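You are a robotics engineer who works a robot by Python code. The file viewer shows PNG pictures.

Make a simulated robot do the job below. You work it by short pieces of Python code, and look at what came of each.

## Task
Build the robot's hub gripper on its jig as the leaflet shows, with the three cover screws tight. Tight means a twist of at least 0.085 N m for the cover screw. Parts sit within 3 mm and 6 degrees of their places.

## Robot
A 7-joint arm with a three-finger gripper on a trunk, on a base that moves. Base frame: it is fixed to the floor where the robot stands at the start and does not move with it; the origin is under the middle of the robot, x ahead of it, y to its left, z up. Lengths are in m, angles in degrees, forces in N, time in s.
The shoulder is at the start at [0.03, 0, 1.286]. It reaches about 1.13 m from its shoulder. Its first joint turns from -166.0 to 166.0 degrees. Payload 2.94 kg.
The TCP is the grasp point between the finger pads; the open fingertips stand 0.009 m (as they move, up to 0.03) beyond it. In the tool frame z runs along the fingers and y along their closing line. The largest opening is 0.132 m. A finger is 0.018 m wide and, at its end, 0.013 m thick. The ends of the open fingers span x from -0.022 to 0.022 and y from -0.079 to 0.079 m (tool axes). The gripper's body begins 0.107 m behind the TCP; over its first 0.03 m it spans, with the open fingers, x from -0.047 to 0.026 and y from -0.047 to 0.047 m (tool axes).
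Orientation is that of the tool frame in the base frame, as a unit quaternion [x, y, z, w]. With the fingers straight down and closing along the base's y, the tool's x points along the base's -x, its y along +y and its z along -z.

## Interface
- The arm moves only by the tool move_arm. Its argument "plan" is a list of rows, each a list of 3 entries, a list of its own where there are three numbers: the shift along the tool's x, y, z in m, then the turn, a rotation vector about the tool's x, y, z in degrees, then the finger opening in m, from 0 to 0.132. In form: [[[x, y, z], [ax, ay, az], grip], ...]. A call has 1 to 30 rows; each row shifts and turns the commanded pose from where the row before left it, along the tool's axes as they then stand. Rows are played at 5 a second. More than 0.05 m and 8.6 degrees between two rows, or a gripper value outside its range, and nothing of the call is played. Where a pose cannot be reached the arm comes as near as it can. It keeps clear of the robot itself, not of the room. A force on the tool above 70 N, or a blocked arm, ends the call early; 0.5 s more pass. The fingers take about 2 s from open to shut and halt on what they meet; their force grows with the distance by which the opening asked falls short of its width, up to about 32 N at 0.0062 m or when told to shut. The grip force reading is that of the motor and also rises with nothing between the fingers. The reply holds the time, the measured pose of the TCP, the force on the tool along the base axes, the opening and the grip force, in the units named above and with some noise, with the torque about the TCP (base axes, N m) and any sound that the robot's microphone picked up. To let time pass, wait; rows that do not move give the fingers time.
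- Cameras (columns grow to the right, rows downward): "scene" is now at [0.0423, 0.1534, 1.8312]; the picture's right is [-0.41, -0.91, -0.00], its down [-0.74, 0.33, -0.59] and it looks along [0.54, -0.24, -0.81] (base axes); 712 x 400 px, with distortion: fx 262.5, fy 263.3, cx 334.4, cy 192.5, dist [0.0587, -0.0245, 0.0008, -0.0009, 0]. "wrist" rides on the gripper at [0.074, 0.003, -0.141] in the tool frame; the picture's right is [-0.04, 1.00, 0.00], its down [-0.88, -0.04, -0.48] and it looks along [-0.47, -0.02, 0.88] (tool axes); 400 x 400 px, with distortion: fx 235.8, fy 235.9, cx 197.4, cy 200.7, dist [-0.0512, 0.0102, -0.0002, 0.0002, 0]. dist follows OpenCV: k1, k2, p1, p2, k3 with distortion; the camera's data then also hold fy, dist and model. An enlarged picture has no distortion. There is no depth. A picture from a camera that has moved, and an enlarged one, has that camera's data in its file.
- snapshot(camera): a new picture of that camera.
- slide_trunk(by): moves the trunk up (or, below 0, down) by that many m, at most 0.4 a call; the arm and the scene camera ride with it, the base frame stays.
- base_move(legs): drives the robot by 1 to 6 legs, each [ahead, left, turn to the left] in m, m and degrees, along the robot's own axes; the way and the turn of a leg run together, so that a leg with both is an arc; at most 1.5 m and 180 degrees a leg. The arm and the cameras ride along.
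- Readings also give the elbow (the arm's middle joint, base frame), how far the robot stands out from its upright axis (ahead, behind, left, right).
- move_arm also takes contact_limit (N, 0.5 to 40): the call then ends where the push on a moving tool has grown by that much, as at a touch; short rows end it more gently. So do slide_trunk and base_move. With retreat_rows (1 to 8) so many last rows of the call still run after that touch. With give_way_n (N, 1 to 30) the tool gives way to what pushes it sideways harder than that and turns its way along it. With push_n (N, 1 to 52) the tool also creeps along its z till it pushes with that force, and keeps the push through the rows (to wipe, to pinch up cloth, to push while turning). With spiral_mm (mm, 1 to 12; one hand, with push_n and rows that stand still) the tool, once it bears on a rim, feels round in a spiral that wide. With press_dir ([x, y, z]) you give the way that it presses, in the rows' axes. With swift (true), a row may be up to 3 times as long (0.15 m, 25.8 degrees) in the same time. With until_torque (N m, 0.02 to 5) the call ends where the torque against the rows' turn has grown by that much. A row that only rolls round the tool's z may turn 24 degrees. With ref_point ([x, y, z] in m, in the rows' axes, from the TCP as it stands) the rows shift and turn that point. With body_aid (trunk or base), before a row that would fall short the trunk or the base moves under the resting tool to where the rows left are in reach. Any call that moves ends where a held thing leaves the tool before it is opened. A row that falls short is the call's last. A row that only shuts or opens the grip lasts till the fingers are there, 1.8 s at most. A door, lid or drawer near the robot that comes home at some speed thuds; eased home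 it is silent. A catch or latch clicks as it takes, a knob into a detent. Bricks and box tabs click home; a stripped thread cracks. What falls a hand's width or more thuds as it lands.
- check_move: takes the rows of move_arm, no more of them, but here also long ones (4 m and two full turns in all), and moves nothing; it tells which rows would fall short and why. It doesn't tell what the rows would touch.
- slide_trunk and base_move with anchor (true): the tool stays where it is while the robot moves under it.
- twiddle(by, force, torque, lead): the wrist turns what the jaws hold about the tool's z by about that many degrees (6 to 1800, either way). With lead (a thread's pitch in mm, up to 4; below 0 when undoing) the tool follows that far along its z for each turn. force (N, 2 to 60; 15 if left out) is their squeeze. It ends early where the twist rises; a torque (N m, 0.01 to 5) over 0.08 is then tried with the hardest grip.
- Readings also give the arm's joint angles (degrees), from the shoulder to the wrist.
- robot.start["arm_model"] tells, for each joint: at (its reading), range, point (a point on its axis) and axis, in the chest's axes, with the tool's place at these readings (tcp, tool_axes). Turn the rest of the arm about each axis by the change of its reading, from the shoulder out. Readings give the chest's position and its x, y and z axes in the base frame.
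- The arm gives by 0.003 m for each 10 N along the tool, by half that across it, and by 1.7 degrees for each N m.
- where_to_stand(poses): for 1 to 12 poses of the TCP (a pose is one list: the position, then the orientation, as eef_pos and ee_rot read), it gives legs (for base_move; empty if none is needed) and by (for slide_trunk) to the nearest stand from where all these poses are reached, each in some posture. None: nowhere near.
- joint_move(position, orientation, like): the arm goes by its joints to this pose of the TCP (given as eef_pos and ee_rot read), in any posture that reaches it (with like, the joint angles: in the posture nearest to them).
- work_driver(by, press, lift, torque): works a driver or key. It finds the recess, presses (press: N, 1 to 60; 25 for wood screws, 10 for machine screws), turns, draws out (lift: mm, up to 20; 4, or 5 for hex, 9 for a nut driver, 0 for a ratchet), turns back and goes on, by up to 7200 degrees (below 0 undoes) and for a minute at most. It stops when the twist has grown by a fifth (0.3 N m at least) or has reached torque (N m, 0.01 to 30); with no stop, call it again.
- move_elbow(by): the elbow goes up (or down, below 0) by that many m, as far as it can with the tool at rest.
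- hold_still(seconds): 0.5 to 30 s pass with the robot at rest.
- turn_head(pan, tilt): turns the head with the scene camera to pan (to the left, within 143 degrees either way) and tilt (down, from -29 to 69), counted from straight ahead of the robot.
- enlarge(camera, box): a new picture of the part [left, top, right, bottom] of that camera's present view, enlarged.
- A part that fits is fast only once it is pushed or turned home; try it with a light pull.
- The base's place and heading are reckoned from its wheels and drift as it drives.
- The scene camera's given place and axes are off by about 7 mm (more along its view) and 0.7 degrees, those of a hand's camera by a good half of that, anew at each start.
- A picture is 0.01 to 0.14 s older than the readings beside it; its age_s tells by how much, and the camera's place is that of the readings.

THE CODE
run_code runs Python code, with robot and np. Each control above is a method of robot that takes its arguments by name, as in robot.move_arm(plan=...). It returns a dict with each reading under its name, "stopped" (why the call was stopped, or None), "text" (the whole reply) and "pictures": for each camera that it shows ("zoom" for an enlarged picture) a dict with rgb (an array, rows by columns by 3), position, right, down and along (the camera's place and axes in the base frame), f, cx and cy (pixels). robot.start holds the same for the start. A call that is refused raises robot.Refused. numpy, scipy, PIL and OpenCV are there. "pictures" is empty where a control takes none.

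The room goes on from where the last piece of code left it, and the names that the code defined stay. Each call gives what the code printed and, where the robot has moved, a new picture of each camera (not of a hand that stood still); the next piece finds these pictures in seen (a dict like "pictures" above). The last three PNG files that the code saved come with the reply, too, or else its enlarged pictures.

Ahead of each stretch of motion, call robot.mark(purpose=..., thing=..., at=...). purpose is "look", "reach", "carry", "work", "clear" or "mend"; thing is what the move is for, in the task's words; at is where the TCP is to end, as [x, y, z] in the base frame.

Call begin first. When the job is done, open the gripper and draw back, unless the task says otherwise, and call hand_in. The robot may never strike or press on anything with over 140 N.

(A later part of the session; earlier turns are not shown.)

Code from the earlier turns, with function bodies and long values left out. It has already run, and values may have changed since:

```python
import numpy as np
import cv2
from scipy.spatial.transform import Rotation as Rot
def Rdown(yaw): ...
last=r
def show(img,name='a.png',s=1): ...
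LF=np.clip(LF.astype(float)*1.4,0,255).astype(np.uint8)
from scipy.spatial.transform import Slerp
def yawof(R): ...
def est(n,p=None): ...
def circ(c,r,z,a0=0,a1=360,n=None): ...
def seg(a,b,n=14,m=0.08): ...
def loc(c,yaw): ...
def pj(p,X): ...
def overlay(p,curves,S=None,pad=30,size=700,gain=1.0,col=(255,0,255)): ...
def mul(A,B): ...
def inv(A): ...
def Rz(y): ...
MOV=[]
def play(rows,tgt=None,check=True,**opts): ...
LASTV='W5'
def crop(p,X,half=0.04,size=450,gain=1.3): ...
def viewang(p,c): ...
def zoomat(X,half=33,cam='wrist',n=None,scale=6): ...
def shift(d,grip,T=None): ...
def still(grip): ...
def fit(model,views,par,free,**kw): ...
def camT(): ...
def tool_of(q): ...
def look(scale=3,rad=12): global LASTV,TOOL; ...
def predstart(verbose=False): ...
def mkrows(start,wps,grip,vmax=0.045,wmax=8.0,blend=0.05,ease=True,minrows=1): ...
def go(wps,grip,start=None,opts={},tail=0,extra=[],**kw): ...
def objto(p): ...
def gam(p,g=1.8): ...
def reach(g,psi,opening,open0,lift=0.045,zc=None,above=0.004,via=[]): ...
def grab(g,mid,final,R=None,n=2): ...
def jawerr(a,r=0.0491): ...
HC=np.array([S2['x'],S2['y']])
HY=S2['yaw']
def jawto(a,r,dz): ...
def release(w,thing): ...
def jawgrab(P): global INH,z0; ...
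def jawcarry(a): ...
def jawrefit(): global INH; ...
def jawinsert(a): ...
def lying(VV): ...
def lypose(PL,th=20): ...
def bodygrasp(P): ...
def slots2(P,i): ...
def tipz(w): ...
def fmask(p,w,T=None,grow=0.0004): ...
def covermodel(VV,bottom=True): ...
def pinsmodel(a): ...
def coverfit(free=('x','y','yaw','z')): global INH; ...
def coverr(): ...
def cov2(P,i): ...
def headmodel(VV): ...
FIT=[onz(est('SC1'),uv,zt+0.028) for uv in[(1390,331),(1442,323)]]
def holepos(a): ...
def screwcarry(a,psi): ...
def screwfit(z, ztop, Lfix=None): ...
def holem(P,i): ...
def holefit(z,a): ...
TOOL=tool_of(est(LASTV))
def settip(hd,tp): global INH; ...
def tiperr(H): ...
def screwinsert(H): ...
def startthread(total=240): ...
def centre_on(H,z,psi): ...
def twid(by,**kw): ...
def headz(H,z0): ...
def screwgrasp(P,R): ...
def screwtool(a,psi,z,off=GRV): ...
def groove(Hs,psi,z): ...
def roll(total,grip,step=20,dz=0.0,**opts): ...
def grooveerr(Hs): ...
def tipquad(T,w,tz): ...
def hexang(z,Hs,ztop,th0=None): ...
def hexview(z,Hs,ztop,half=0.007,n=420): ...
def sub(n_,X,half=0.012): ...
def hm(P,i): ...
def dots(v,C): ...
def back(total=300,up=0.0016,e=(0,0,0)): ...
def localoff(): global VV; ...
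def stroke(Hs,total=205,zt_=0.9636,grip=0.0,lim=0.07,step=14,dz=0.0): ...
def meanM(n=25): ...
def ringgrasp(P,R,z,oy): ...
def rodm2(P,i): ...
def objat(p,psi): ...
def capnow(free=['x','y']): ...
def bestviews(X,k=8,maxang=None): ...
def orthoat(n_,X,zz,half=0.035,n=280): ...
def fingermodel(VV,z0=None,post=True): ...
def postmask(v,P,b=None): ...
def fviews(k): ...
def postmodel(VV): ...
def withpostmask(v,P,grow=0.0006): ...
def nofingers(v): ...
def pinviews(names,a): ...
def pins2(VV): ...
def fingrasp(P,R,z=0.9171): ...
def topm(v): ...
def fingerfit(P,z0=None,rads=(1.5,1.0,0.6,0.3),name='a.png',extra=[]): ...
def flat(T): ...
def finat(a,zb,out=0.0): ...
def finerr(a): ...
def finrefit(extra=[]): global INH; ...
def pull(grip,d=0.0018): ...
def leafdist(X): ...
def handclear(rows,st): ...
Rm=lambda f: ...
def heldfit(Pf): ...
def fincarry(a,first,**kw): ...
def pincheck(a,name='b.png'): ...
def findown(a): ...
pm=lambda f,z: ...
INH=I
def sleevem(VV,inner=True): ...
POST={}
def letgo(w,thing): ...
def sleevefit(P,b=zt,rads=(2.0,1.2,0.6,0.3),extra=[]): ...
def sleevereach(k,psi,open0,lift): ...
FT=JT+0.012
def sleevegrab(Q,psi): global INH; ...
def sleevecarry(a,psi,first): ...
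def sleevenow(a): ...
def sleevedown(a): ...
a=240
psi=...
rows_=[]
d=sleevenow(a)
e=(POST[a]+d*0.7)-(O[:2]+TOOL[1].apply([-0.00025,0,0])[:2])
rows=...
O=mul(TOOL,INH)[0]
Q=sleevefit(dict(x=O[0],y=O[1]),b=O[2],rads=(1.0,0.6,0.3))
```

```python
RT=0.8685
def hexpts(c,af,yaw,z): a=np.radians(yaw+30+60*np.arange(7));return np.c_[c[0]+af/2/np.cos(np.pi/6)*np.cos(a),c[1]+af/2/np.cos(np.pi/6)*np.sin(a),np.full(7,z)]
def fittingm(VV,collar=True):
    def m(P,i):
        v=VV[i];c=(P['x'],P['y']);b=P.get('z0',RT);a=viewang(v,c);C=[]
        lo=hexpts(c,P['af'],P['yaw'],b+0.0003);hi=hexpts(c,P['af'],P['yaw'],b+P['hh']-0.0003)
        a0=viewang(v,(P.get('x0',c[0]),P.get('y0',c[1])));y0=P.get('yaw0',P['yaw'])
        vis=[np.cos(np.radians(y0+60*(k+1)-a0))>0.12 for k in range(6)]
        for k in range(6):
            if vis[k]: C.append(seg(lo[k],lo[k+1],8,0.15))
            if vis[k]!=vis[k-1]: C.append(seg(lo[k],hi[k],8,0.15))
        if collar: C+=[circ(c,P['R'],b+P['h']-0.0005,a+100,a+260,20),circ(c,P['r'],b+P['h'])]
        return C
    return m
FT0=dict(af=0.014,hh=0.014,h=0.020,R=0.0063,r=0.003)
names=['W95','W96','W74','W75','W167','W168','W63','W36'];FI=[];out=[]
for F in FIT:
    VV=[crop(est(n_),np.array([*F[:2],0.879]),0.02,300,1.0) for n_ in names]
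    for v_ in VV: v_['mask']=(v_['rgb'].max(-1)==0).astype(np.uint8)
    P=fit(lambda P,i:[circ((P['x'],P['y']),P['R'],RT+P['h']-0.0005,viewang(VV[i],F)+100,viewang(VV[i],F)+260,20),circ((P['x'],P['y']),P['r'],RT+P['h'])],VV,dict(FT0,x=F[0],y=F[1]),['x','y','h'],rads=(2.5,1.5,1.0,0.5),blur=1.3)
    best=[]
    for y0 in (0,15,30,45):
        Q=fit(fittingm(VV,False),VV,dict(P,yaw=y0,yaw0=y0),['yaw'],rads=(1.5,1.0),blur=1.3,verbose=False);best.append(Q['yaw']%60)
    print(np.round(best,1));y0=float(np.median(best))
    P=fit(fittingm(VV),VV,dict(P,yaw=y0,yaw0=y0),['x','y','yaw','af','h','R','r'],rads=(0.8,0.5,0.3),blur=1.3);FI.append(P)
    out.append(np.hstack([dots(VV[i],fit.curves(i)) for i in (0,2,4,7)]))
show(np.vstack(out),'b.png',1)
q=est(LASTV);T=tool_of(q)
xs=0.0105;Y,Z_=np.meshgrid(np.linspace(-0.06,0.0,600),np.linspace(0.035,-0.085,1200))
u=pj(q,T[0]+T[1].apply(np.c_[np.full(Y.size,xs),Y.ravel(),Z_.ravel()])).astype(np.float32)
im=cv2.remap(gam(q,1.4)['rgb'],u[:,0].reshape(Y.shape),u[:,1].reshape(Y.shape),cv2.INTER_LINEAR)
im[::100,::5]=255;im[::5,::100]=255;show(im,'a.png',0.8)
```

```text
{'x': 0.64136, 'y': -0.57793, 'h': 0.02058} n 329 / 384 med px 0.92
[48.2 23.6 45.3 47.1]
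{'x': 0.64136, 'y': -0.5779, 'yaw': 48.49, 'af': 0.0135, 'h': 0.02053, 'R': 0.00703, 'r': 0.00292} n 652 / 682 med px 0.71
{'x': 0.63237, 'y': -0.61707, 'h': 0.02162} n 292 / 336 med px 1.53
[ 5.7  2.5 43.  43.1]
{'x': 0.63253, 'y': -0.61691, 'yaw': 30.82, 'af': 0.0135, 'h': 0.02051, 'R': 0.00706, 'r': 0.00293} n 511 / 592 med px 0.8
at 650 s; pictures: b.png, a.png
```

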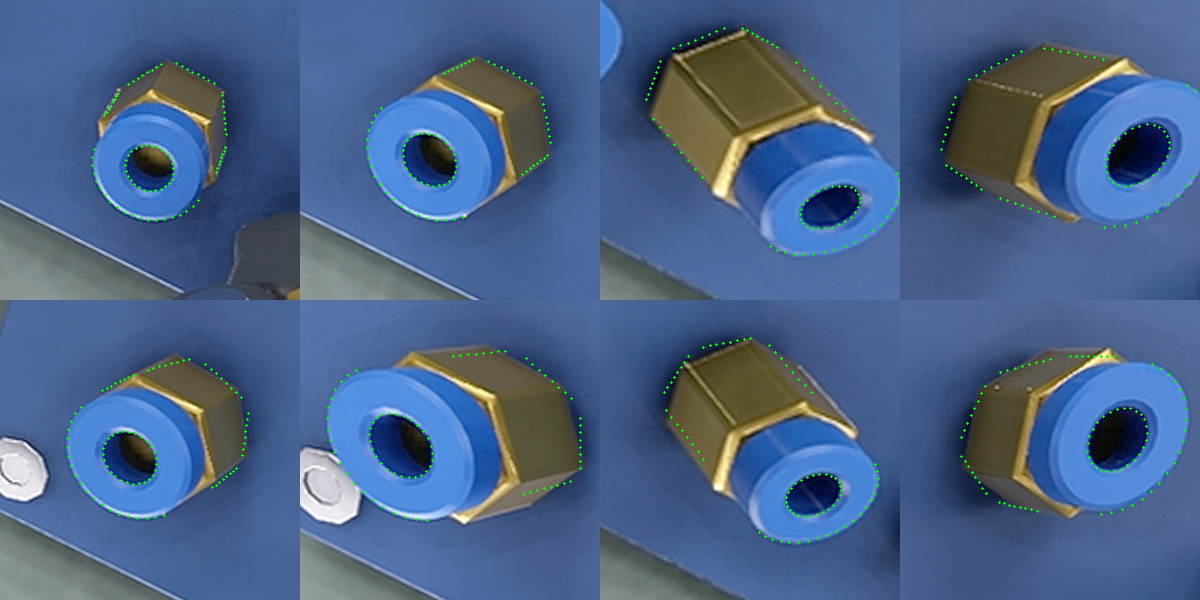

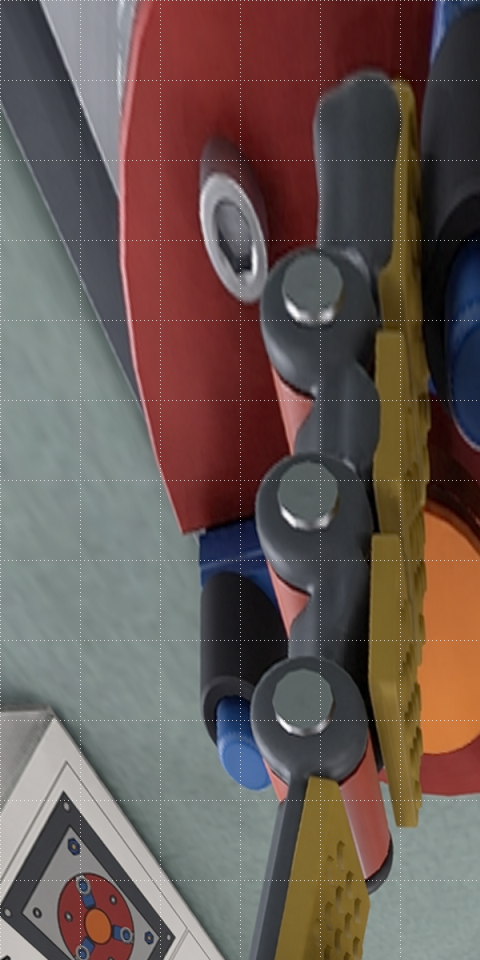

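```python
FH={};out=[]
for k,vv,names in (('R',-0.0662,['W169','W172','W144','W146','W151','W157','W117','W101','W110','W100']),('L',0.0662,['W164','W166','W151','W157','W135','W117','W101','W110','W108','W80'])):
    c=loc(HC[:2],HY)(-0.0462,vv,0.8795)
    VV=[crop(est(n_),c,0.009,240,1.0) for n_ in names]
    P=fit(lambda P,i:[circ((P['x'],P['y']),P['R'],P['z'],0,360,40)],VV,dict(x=c[0],y=c[1],z=0.8795,R=0.0043),['x','y','z','R'],rads=(0.7,0.4,0.25),blur=1.6);FH[k]=P
    print(k,np.round((np.array([P['x'],P['y']])-c[:2])*1e3,2))
    out.append(np.hstack([dots(VV[i],fit.curves(i)) for i in (0,2,4,6,8)]))
show(np.vstack(out),'b.png',1)
pan=LF[1020:1440,850:1260];show(pan,'a.png',2.4)
```

```text
{'x': 0.45513, 'y': -0.2856, 'z': 0.87989, 'R': 0.00413} n 363 / 400 med px 0.41
R [-0.04 -0.09]
{'x': 0.48428, 'y': -0.15679, 'z': 0.87989, 'R': 0.00413} n 352 / 400 med px 0.49
L [-0.1  -0.42]
at 650 s; pictures: b.png, a.png
```

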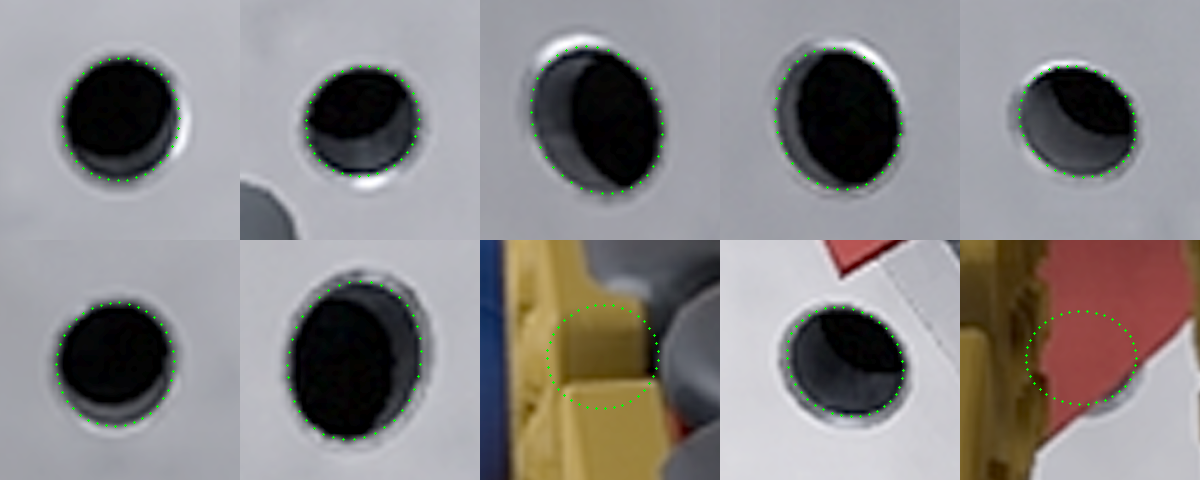

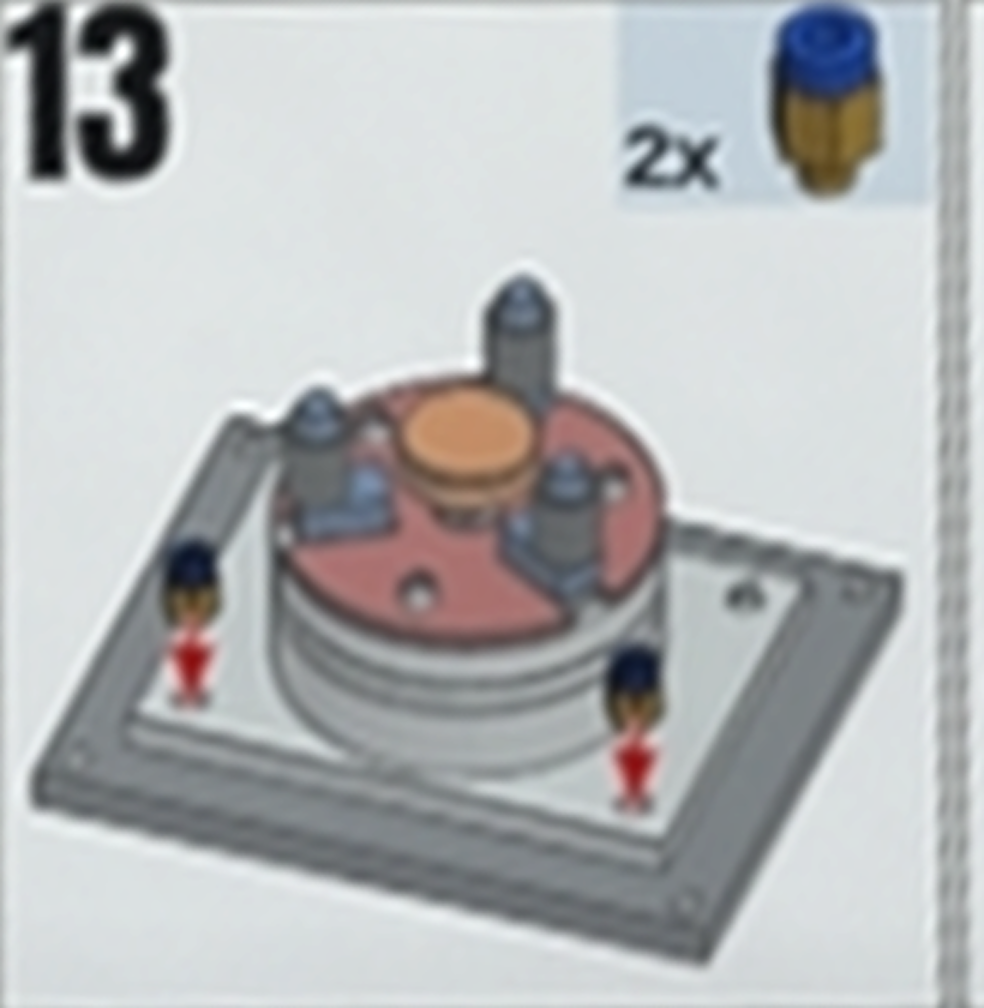

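```python
FT0=dict(af=0.0139,hh=0.0135,h=0.0195,R=0.007,r=0.00293);FB=0.8695;FZ=0.902;FLT=0.8805
def fittingfit(P,b=FB,rads=(2.0,1.2,0.6,0.3),extra=[],free=['x','y','yaw']):
    z=zoomat([P['x'],P['y'],b+0.008],(30,36));zm=dict(z);zm['mask']=fmask(z,last['width']+0.0004,grow=0.0003)
    Q=dict(FT0,x=P['x'],y=P['y'],yaw=P['yaw'],yaw0=P['yaw'],x0=P['x'],y0=P['y'],z0=b)
    Q=fit(fittingm([zm]),[zm],Q,['x','y'],rads=rads,verbose=False);Q=fit(fittingm([zm]),[zm],Q,free,rads=(0.6,0.3))
    show(overlay(gam(z,1.4),fit.curves(0)+extra,S=2.5,pad=120),'a.png');return Q
def fitreach(k,psi,open0,lift,**kw):
    P=dict(FI[k],yaw=47.25);g=ringgrasp(P,Rdown(psi),FZ,0.00055)
    robot.mark(purpose='reach',thing='air fitting',at=g.tolist())
    reach(g,psi,0.025,open0,lift=lift,above=0.005,**kw)
    look();Q=fittingfit(P);print((ringgrasp(Q,TOOL[1],FZ,0.00055)-TOOL[0])*1e3);return Q
letgo(0.027,'black sleeve')
psi=77.25;Q=fitreach(0,psi,0.027,0.056)
```

```text
t 651.2 tcp [ 0.4854 -0.2656  0.9887] yaw,lean [68.09 -0.01 -0.23] | read [0.4831, -0.2645, 0.9872] F [0.5, 0.0, 0.1] M [0.01, -0.01, 0.02] w 0.0269 gf 0.0 stop: None
    ["joints allow a turn about the tool's z of: [220.0, -110.0]"]
pred-now mm [-0.08 -0.01  1.4 ] [ 0.09 -0.01 -0.09]
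t 655.2 tcp [ 0.6431 -0.5785  0.9065] yaw,lean [77.12 -0.13 -0.09] | read [0.6427, -0.5777, 0.9074] F [0.4, -0.1, 0.0] M [0.0, 0.0, 0.01] w 0.0248 gf 0.1 stop: None
    ["joints allow a turn about the tool's z of: [270.0, -70.0]"]
W173 TOOL [ 0.6423 -0.5783  0.9064] [77.08 -0.24 -0.03] err mm [ 0.43 -0.08 -0.59] deg [-0.03  0.24 -0.17] dev [-0.8 -1.7 -0. ]
{'x': 0.64133, 'y': -0.57787, 'yaw': 47.26} n 80 / 80 med px 0.36
[-0.463   0.1002 -4.4137]
at 655 s; pictures: scene, wrist, a.png
```

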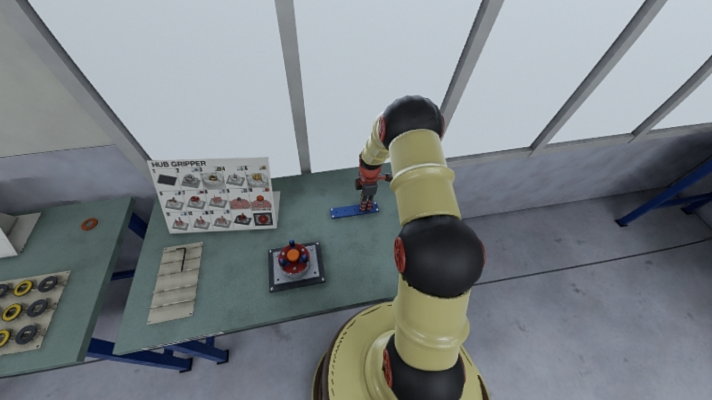

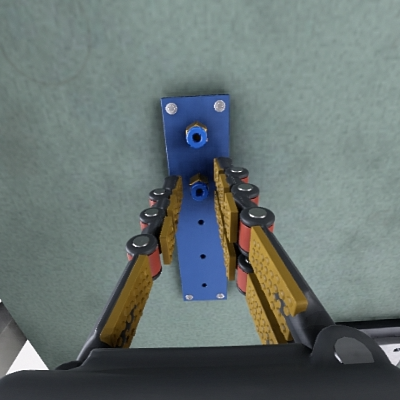

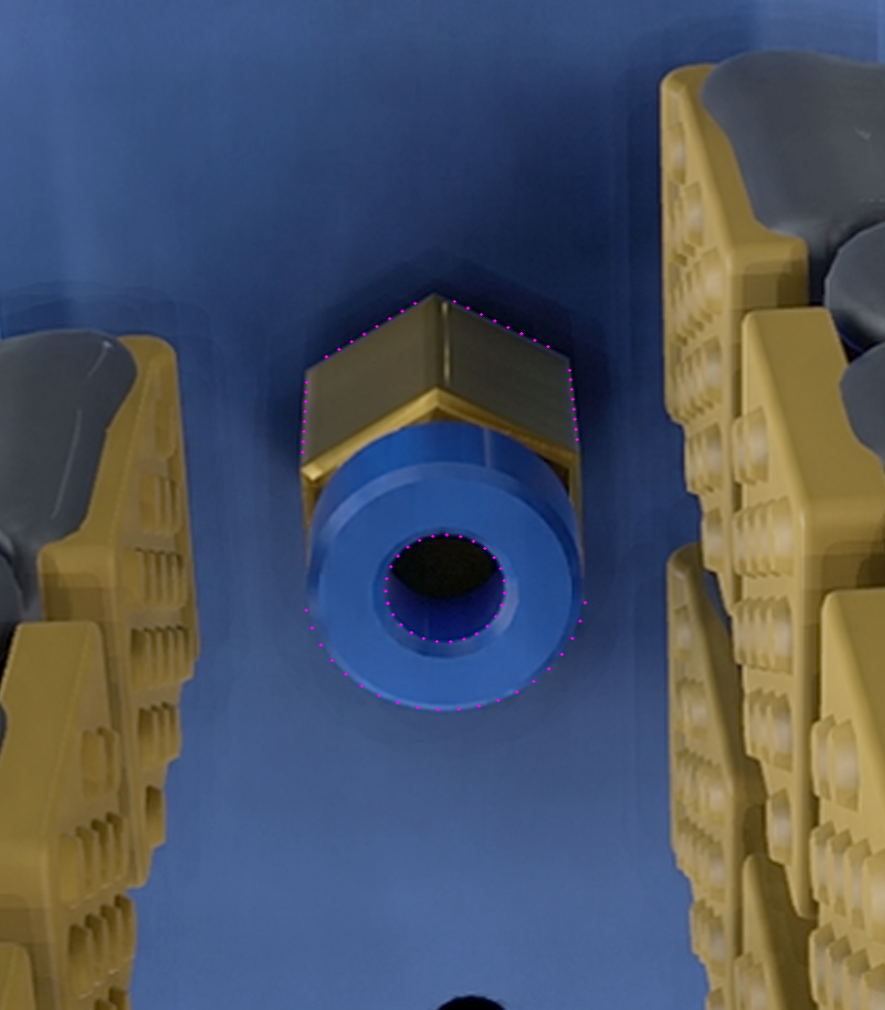

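```python
def fitgrab(Q,psi):
    global INH
    grab(ringgrasp(Q,Rdown(psi),FZ,0.00055),0.021,0.0,R=Rdown(psi));look()
    c=mul(TOOL,(np.array([-0.00025,0.00055,0.03]),Rz(0)))[0]
    Q=fittingfit(dict(x=c[0],y=c[1],yaw=Q['yaw']),rads=(1.0,0.6,0.3))
    INH=mul(inv(TOOL),(np.array([Q['x'],Q['y'],FB]),Rz(Q['yaw'])));print('in hand',INH[0]*1e3,(Q['yaw']-yawof(TOOL[1])[0])%60)
    return 0.011<last['width']<0.015
def fitcarry(k,psi,via):
    c=np.array([FH[k]['x'],FH[k]['y']]);o=(c-HC[:2])/np.linalg.norm(c-HC[:2])
    T=objat([*(c+o*0.002),FLT+0.016],psi)
    robot.mark(purpose='carry',thing='air fitting',at=objat([*c,FLT],psi)[0].tolist())
    st=predstart(True);s1=(st[0]+[0,0,0.014],st[1]);r1=mkrows(st,[s1],0.0,vmax=0.005,ease=False)
    Rm=lambda f:Slerp([0,1],Rot.concatenate([st[1],T[1]]))(f)
    wps=[(s1[0]+[-0.008,0.008,0.03],Rm(0.05))]+[(np.array(p),Rm(f)) for p,f in via]+[(objat([*(c+o*0.016),FLT+0.034],psi)[0],T[1]),T]
    rows=r1+mkrows(s1,wps,0.0,blend=[0.02]+[0.06]*len(via)+[0.016],vmax=0.03);print(len(rows))
    play(rows,T);look()
def fitnow(k):
    O=mul(TOOL,INH);c=np.array([FH[k]['x'],FH[k]['y']]);yw=np.degrees(np.arctan2(*O[1].apply([1,0,0])[1::-1]))
    Q=fittingfit(dict(x=O[0][0],y=O[0][1],yaw=yw),b=O[0][2],rads=(0.8,0.5,0.3),extra=[circ(c,0.00413,0.8799)])
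    print('vs held (tool)',np.round(TOOL[1].inv().apply([Q['x']-O[0][0],Q['y']-O[0][1],0])*1e3,2),'hex vs leaflet',round((Q['yaw']-HY+30)%60-30,1),'vs seat',np.round((O[0]-[*c,FLT])*1e3,2));return O[0]-[*c,FLT]
k='R'
if fitgrab(Q,psi): psi=76;fitcarry(k,psi,[]);e=fitnow(k)
```

```text
pred-now mm [-0.31  0.04  0.01] [ 0.04 -0.21  0.16]
t 656.3 tcp [ 0.6423 -0.5787  0.9013] yaw,lean [77.05  0.1  -0.16] | read [0.6406, -0.5784, 0.9019] F [-0.5, -0.3, 0.7] M [0.0, 0.01, 0.06] w 0.0138 gf 31.5 stop: None
    ["joints allow a turn about the tool's z of: [270.0, -70.0]"]
W174 TOOL [ 0.6417 -0.5777  0.9013] [77.1   0.04 -0.13] err mm [-0.08  0.49 -0.66] deg [-0.13 -0.04 -0.15] dev [-0.6 -0.9  0.1]
{'x': 0.64153, 'y': -0.57781, 'yaw': 47.71} n 58 / 58 med px 0.24
in hand [ 0.0381  0.2096 31.8435] 30.611869845359074
pred-now mm [-0.01 -0.08  0.05] [0.13 0.03 0.14]
20
t 661.4 tcp [ 0.4531 -0.2869  0.9279] yaw,lean [75.93  0.11  0.18] | read [0.453, -0.2877, 0.9288] F [-0.9, -0.6, 0.1] M [0.03, 0.02, 0.01] w 0.0138 gf 32.8 stop: None
    ["joints allow a turn about the tool's z of: [230.0, -110.0]"]
W175 TOOL [ 0.4531 -0.2875  0.9287] [76.05  0.03  0.13] err mm [-0.76 -0.49  0.37] deg [ 0.13 -0.03  0.05] dev [ 0.1 -2.1  1.1]
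{'x': 0.45291, 'y': -0.28746, 'yaw': 46.62} n 57 / 58 med px 0.25
vs held (tool) [ 0.09 -0.02 -0.  ] hex vs leaflet -0.6 vs seat [-2.22 -1.77 16.37]
at 661 s; pictures: scene, wrist, a.png
```

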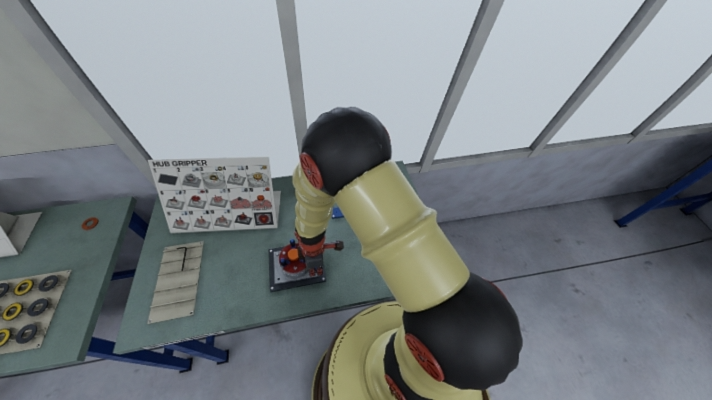

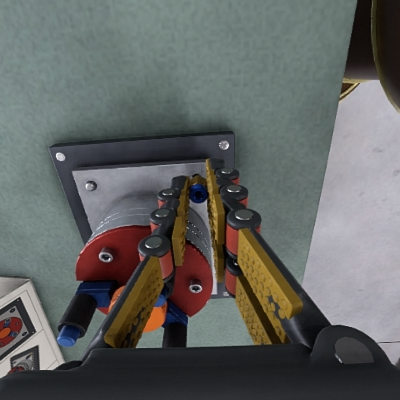

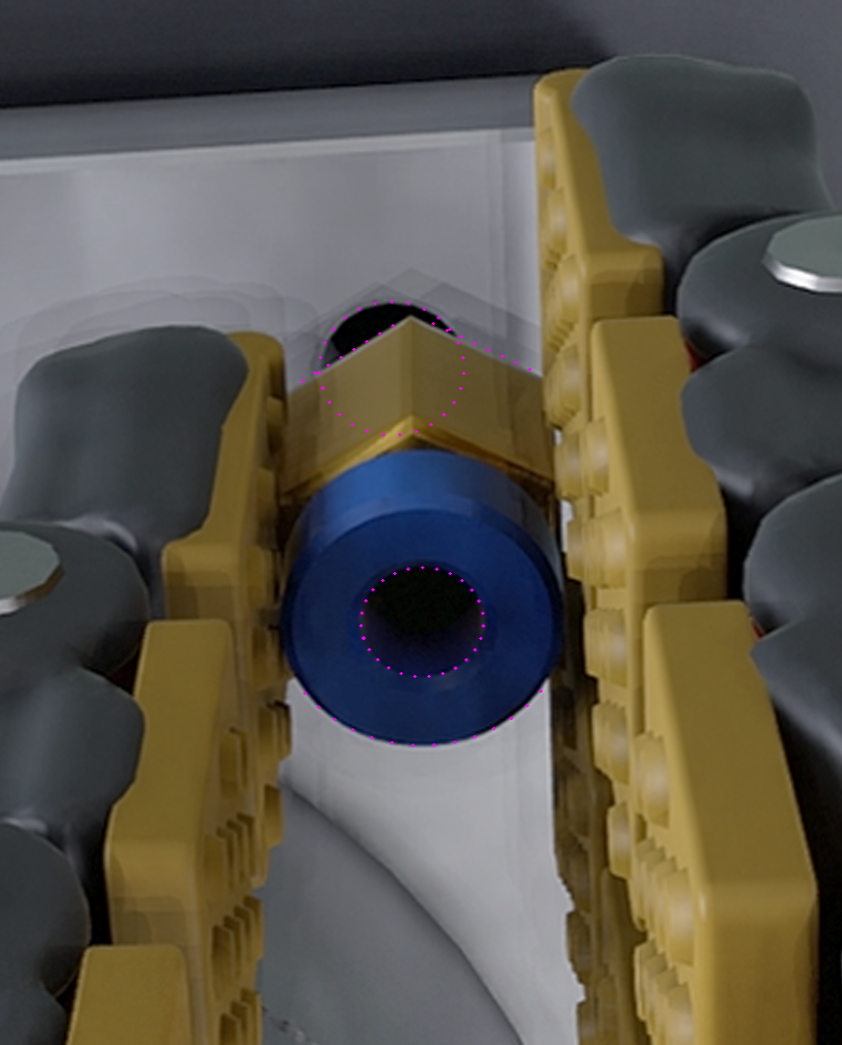

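```python
def fitdown(k):
    c=np.array([FH[k]['x'],FH[k]['y']])
    go([objto([*c,FLT+0.0115])],0.0,vmax=0.0016,ease=False,opts=dict(contact_limit=4));look();e=fitnow(k)
    if np.linalg.norm(e[:2])<0.0014 and not last['stopped']:
        go([objto([*c,FLT+0.0102]),objto([*c,FLT-0.002])],0.0,vmax=0.0009,blend=0.0003,ease=False,opts=dict(contact_limit=6));look();MOV[-1]['loaded']=True;e=fitnow(k)
    return e
e=fitdown(k)
```

```text
pred-now mm [ 0.4   0.2  -0.11] [-0.11  0.04 -0.04]
t 662.5 tcp [ 0.4574 -0.2857  0.924 ] yaw,lean [76.01  0.02 -0.  ] | read [0.4561, -0.2857, 0.9233] F [0.5, 0.2, -0.2] M [-0.01, 0.01, -0.01] w 0.0138 gf 31.8 stop: None
    ["joints allow a turn about the tool's z of: [230.0, -110.0]"]
W176 TOOL [ 0.4552 -0.2857  0.9239] [76.04  0.01  0.08] err mm [-0.09 -0.02  0.02] deg [ 0.06 -0.02  0.03] dev [-2.3 -2.  -0.1]
{'x': 0.45504, 'y': -0.28573, 'yaw': 47.32} n 57 / 58 med px 0.29
vs held (tool) [ 0.07 -0.03 -0.  ] hex vs leaflet 0.1 vs seat [-0.1  -0.05 11.52]
pred-now mm [0.04 0.02 0.  ] [-0.04  0.02 -0.02]
t 666.3 tcp [ 0.4555 -0.2857  0.9124] yaw,lean [75.96 -0.01  0.07] | read [0.4546, -0.2849, 0.9122] F [-0.4, -0.3, -1.7] M [0.02, 0.08, -0.02] w 0.0138 gf 32.1 stop: stopped in row 16: the force on the tool changed by as much as was asked; the commanded pose now lies on the row's line, as far along as the tool got
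    ["joints allow a turn about the tool's z of: [230.0, -110.0]", "stopped in row 16: the force on the tool changed by as much as was asked; the commanded pose now lies on the row's line, as far along as the tool got"]
W177 TOOL [ 0.4554 -0.2855  0.9124] [75.93 -0.04  0.1 ] err mm [0.09 0.12 2.04] deg [ 0.07  0.03 -0.09] dev [-0.3 -1.6  0.1]
{'x': 0.45524, 'y': -0.28549, 'yaw': 46.91} n 57 / 58 med px 0.18
vs held (tool) [ 0.01 -0.05 -0.  ] hex vs leaflet -0.3 vs seat [0.07 0.13 0.04]
at 666 s; pictures: scene, wrist, a.png
```

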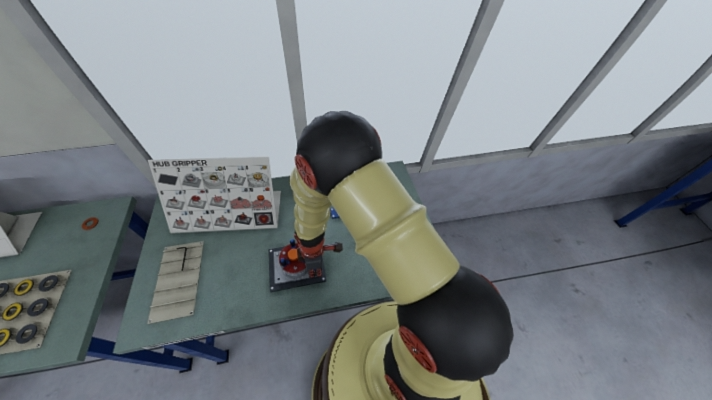

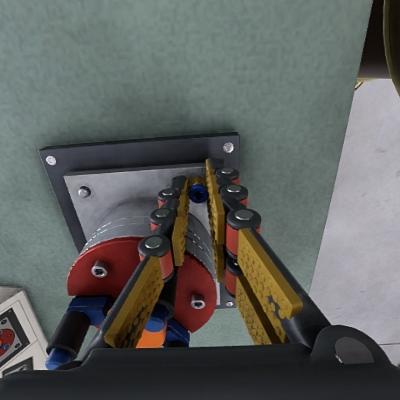

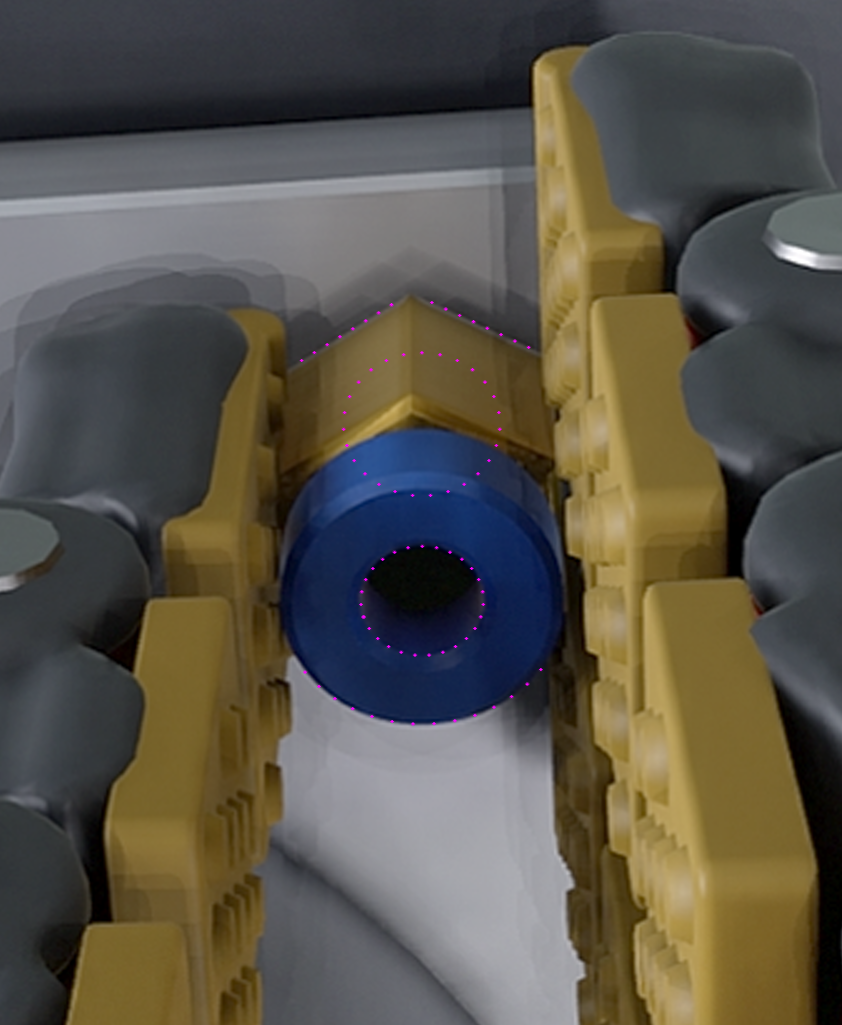

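```python
robot.mark(purpose='work',thing='air fitting',at=TOOL[0].tolist())
r=play([[[0,0,0.0012],[0,0,0],0.0]]*9,contact_limit=18);look();MOV[-1]['loaded']=True;e=fitnow(k)
r=pull(0.0,0.0014+max(0,last['force'][2])*0.0003);e=fitnow(k)
```

```text
t 668.2 tcp [ 0.4556 -0.2857  0.9119] yaw,lean [76.01 -0.08  0.02] | read [0.4546, -0.2849, 0.9117] F [-0.9, -0.1, 1.6] M [0.02, 0.08, -0.04] w 0.0138 gf 31.9 stop: stopped in row 7: the force on the tool changed by as much as was asked; the commanded pose now lies on the row's line, as far along as the tool got
    ["joints allow a turn about the tool's z of: [230.0, -110.0]", "stopped in row 7: the force on the tool changed by as much as was asked; the commanded pose now lies on the row's line, as far along as the tool got"]
W178 TOOL [ 0.4556 -0.2855  0.912 ] [75.92 -0.05  0.07]  dev [-0.4 -1.6  0.2]
{'x': 0.45539, 'y': -0.28531, 'yaw': 46.88} n 58 / 58 med px 0.26
vs held (tool) [-0.14 -0.02  0.  ] hex vs leaflet -0.4 vs seat [ 0.2   0.16 -0.3 ]
t 669.3 tcp [ 0.4552 -0.2855  0.9135] yaw,lean [76.12  0.08  0.07] | read [0.4541, -0.2857, 0.9133] F [0.8, 0.2, -0.3] M [0.02, 0.03, 0.01] w 0.0138 gf 32.0 stop: None
    ['mean force: [0.71, -0.14, 0.3]', "joints allow a turn about the tool's z of: [230.0, -110.0]"]
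W179 TOOL [ 0.455  -0.2855  0.9138] [76.05  0.03  0.09]  dev [-0.4 -1.6  0.4]
pull: rose mm 1.75 force [0.71, -0.14, 0.3]
{'x': 0.45491, 'y': -0.28528, 'yaw': 47.4} n 57 / 58 med px 0.22
vs held (tool) [-0.12 -0.03  0.  ] hex vs leaflet 0.1 vs seat [-0.28  0.21  1.44]
at 669 s; pictures: scene, wrist, a.png
```

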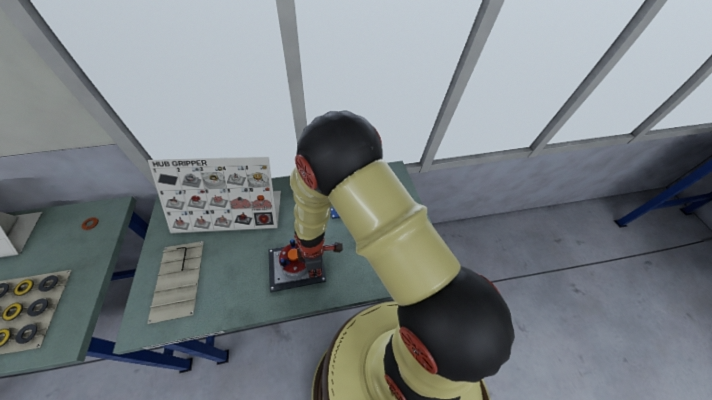

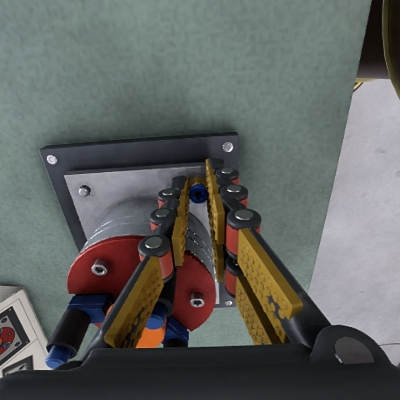

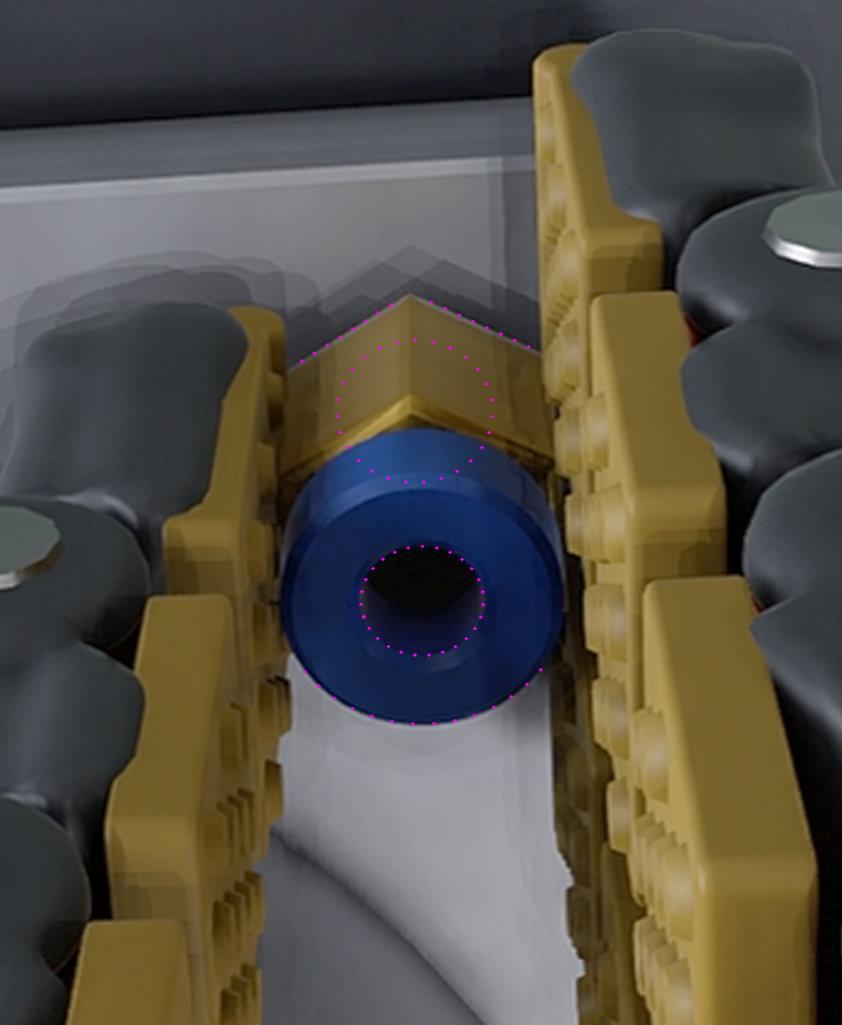

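```python
r=play([[[0,0,0.0012],[0,0,0],0.0]]*13,contact_limit=30);look();MOV[-1]['loaded']=True;e=fitnow(k)
```

```text
t 672.5 tcp [ 0.455  -0.2856  0.9113] yaw,lean [76.   -0.01 -0.03] | read [0.4554, -0.2844, 0.91] F [-2.1, -1.7, 1.4] M [-0.02, 0.06, -0.05] w 0.0138 gf 31.5 stop: stopped in row 13: the force on the tool changed by as much as was asked; the commanded pose now lies on the row's line, as far along as the tool got
    ["joints allow a turn about the tool's z of: [230.0, -110.0]", 'heard: snap', "stopped in row 13: the force on the tool changed by as much as was asked; the commanded pose now lies on the row's line, as far along as the tool got"]
W180 TOOL [ 0.4554 -0.2854  0.9101] [76.   -0.09  0.02]  dev [ 0.4 -1.6 -1. ]
{'x': 0.4555, 'y': -0.28445, 'yaw': 46.37} n 58 / 58 med px 0.74
vs held (tool) [-0.99 -0.08 -0.  ] hex vs leaflet -0.9 vs seat [ 0.05  0.21 -2.25]
at 673 s; pictures: scene, wrist, a.png
```

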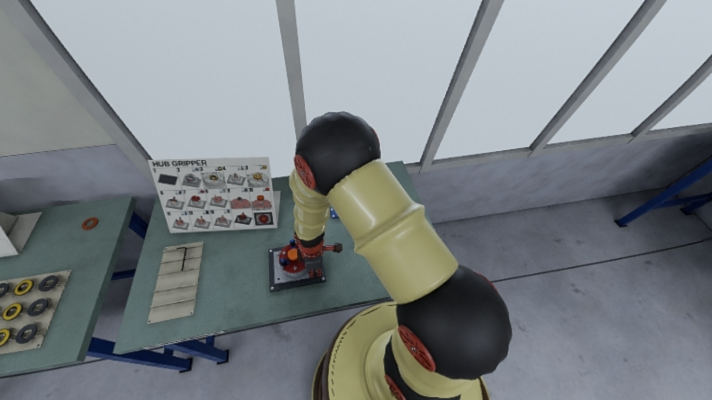

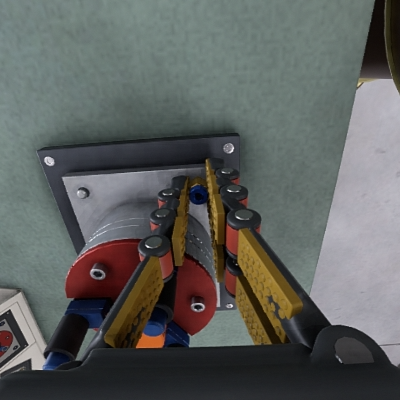

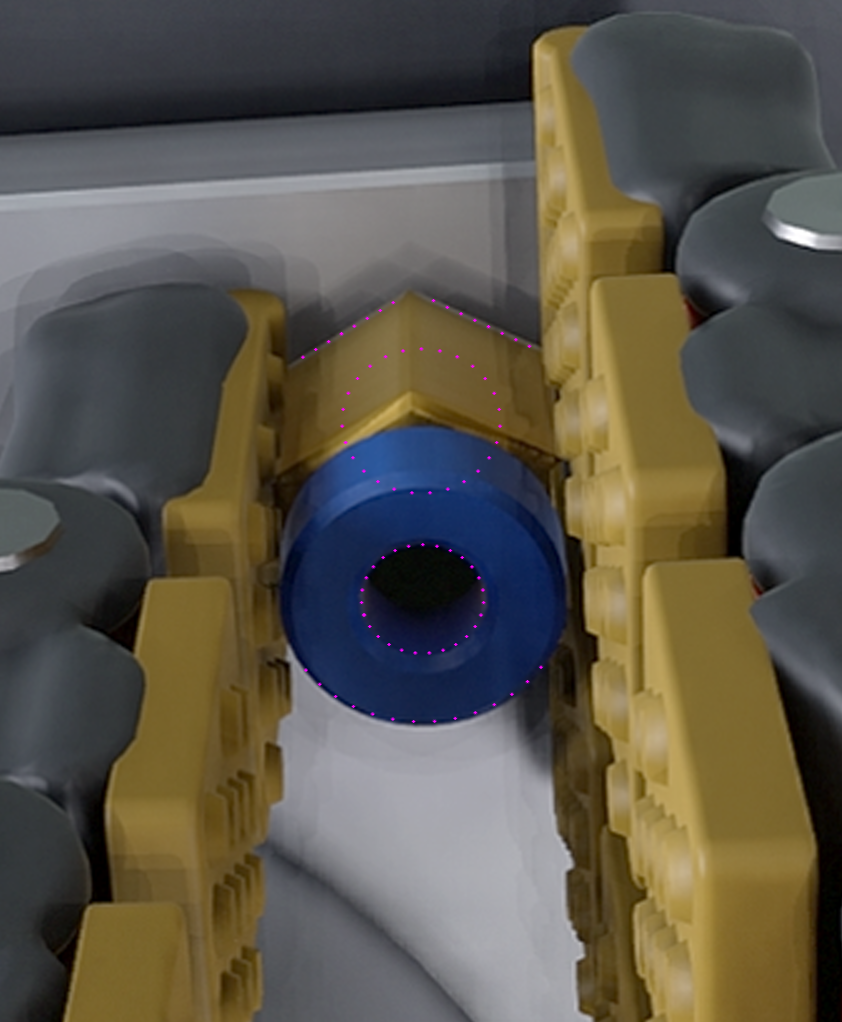

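```python
r=pull(0.0,0.0016+max(0,last['force'][2])*0.0003);e=fitnow(k)
```

```text
t 673.6 tcp [ 0.4552 -0.2864  0.9113] yaw,lean [76.   -0.09  0.02] | read [0.4554, -0.2847, 0.9113] F [-1.6, -0.6, -0.2] M [-0.05, 0.08, 0.0] w 0.0138 gf 31.6 stop: None
    ['mean force: [-1.28, -0.47, 0.09]', "joints allow a turn about the tool's z of: [230.0, -110.0]", 'heard: pop']
W181 TOOL [ 0.4557 -0.2854  0.9118] [76.04 -0.09  0.06]  dev [ 0.2 -0.8  0.6]
pull: rose mm 1.67 force [-1.28, -0.47, 0.09]
{'x': 0.4557, 'y': -0.28442, 'yaw': 47.48} n 57 / 58 med px 0.75
vs held (tool) [-0.96 -0.09  0.  ] hex vs leaflet 0.2 vs seat [ 0.26  0.27 -0.58]
at 674 s; pictures: scene, wrist, a.png
```

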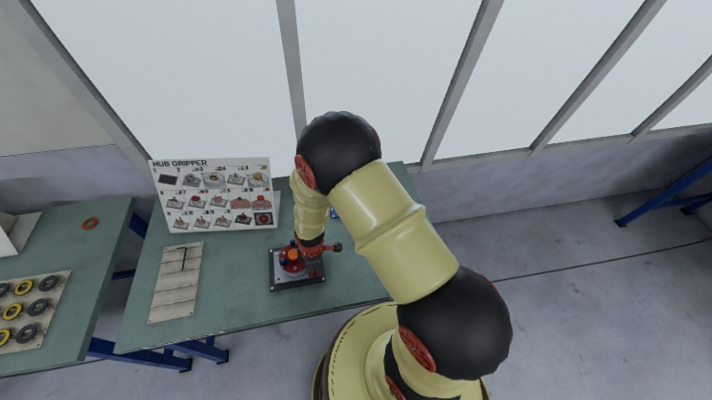

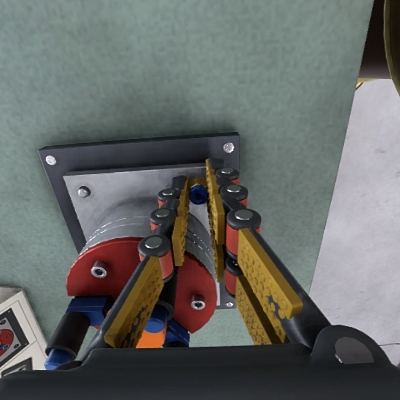

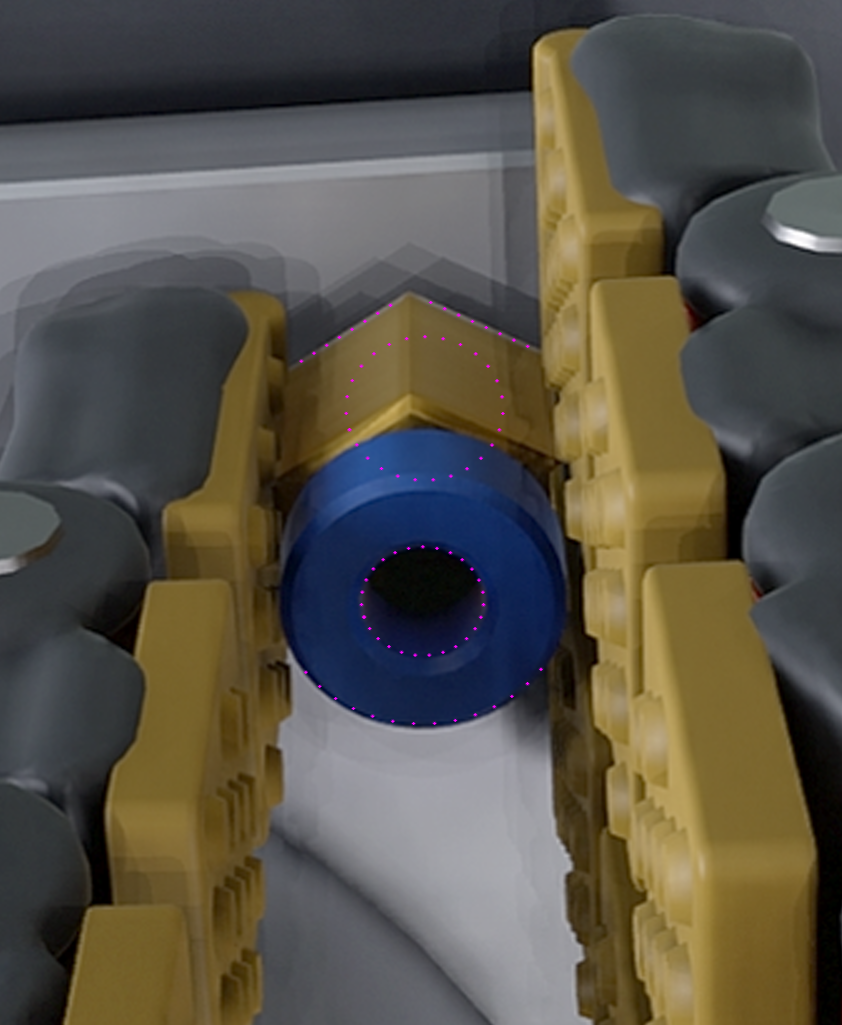

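```python
robot.mark(purpose='mend',thing='air fitting',at=(TOOL[0]+[0,0,0.002]).tolist())
c=np.array([FH[k]['x'],FH[k]['y']])
rows=[[[0,0,0.0012],[0,0,0],0.0],still(0.019),[[0,0,-0.0025],[0,0,0],0.019],[[0,0,-0.0025],[0,0,0],0.019],still(0.019),still(0.0)]
play(rows);look();MOV[-1]['rebase']=True
Q=fittingfit(dict(x=c[0],y=c[1],yaw=47.25),b=FLT,rads=(1.0,0.6,0.3))
INH=mul(inv(TOOL),(np.array([Q['x'],Q['y'],FLT]),Rz(Q['yaw'])));print('in hand',INH[0]*1e3,'vs hole',(np.array([Q['x'],Q['y']])-c)*1e3)
```

```text
t 676.0 tcp [ 0.4576 -0.2862  0.9154] yaw,lean [76.04 -0.22  0.02] | read [0.4548, -0.2851, 0.9158] F [-0.3, -0.8, 1.4] M [-0.02, -0.01, 0.02] w 0.0138 gf 30.7 stop: None
    ['mean force: [0.11, 0.02, 0.19]', "joints allow a turn about the tool's z of: [230.0, -110.0]"]
W182 TOOL [ 0.4558 -0.2857  0.9154] [76.06 -0.18 -0.05]  dev [-2.1 -1.   0.3]
{'x': 0.45568, 'y': -0.28503, 'yaw': 49.52} n 58 / 58 med px 0.53
in hand [-0.6461  0.1598 34.8849] vs hole [0.5483 0.5718]
at 676 s; pictures: scene, wrist, a.png
```

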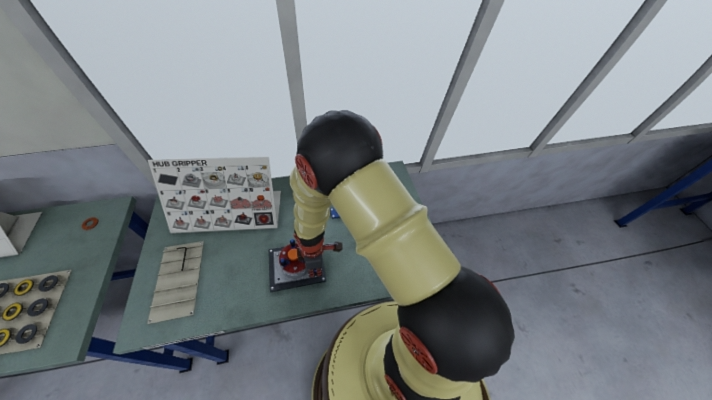

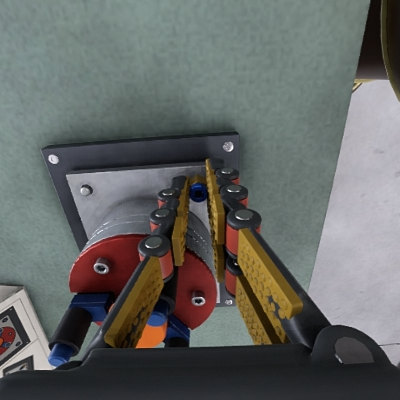

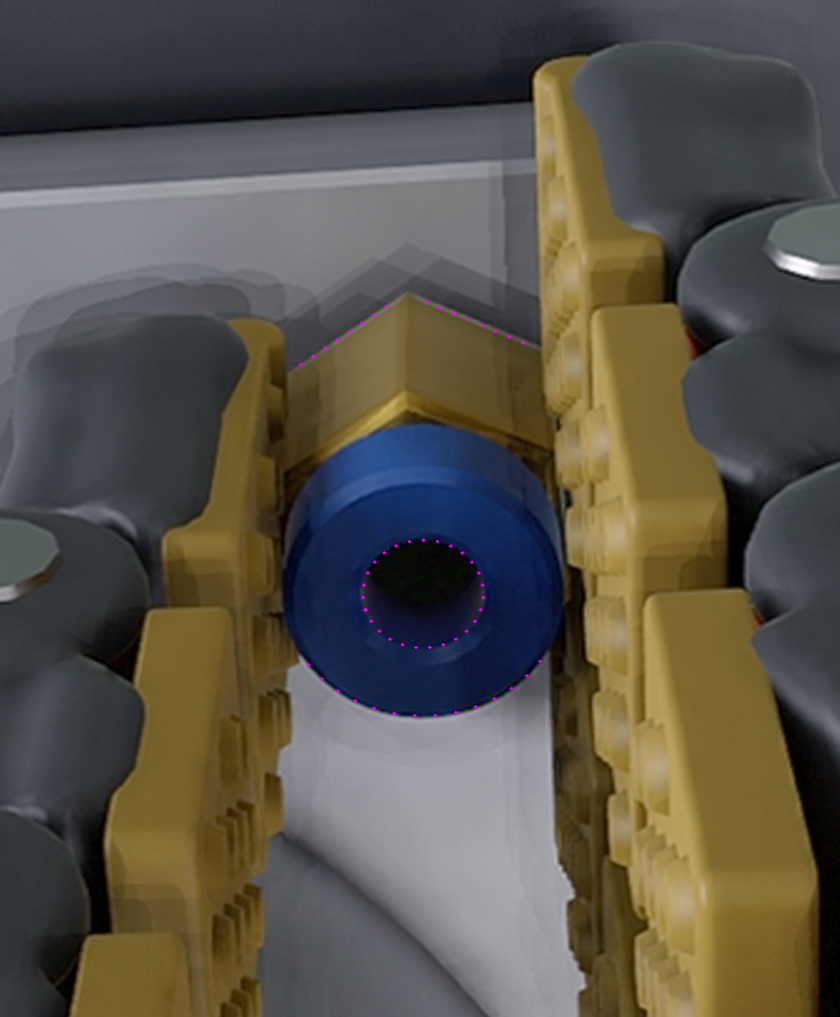

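```python
rows=[[[0,0,-0.0027],[0,0,0],0.0]]*3+[shift([-0.0003,-0.0002,0],0.0)]+[[[0,0,0.002],[0,0,0],0.0]]*3+[[[0,0,0.0012],[0,0,0],0.0]]*16
r=play(rows,contact_limit=30);look();MOV[-1]['loaded']=True;e=fitnow(k)
```

```text
t 681.3 tcp [ 0.457  -0.2859  0.9103] yaw,lean [76.04 -0.04 -0.13] | read [0.4556, -0.2869, 0.9096] F [-0.2, -1.9, 2.9] M [-0.04, -0.04, -0.01] w 0.0138 gf 32.1 stop: stopped in row 23: the force on the tool changed by as much as was asked; the commanded pose now lies on the row's line, as far along as the tool got
    ["joints allow a turn about the tool's z of: [230.0, -110.0]", "stopped in row 23: the force on the tool changed by as much as was asked; the commanded pose now lies on the row's line, as far along as the tool got"]
W183 TOOL [ 0.4557 -0.2856  0.9101] [76.03 -0.19 -0.08]  dev [-1.2 -1.6 -0.1]
{'x': 0.45528, 'y': -0.28592, 'yaw': 49.33} n 27 / 58 med px 0.4
vs held (tool) [0.98 0.12 0.  ] hex vs leaflet 2.1 vs seat [ 0.5   0.61 -5.26]
at 681 s; pictures: scene, wrist, a.png
```

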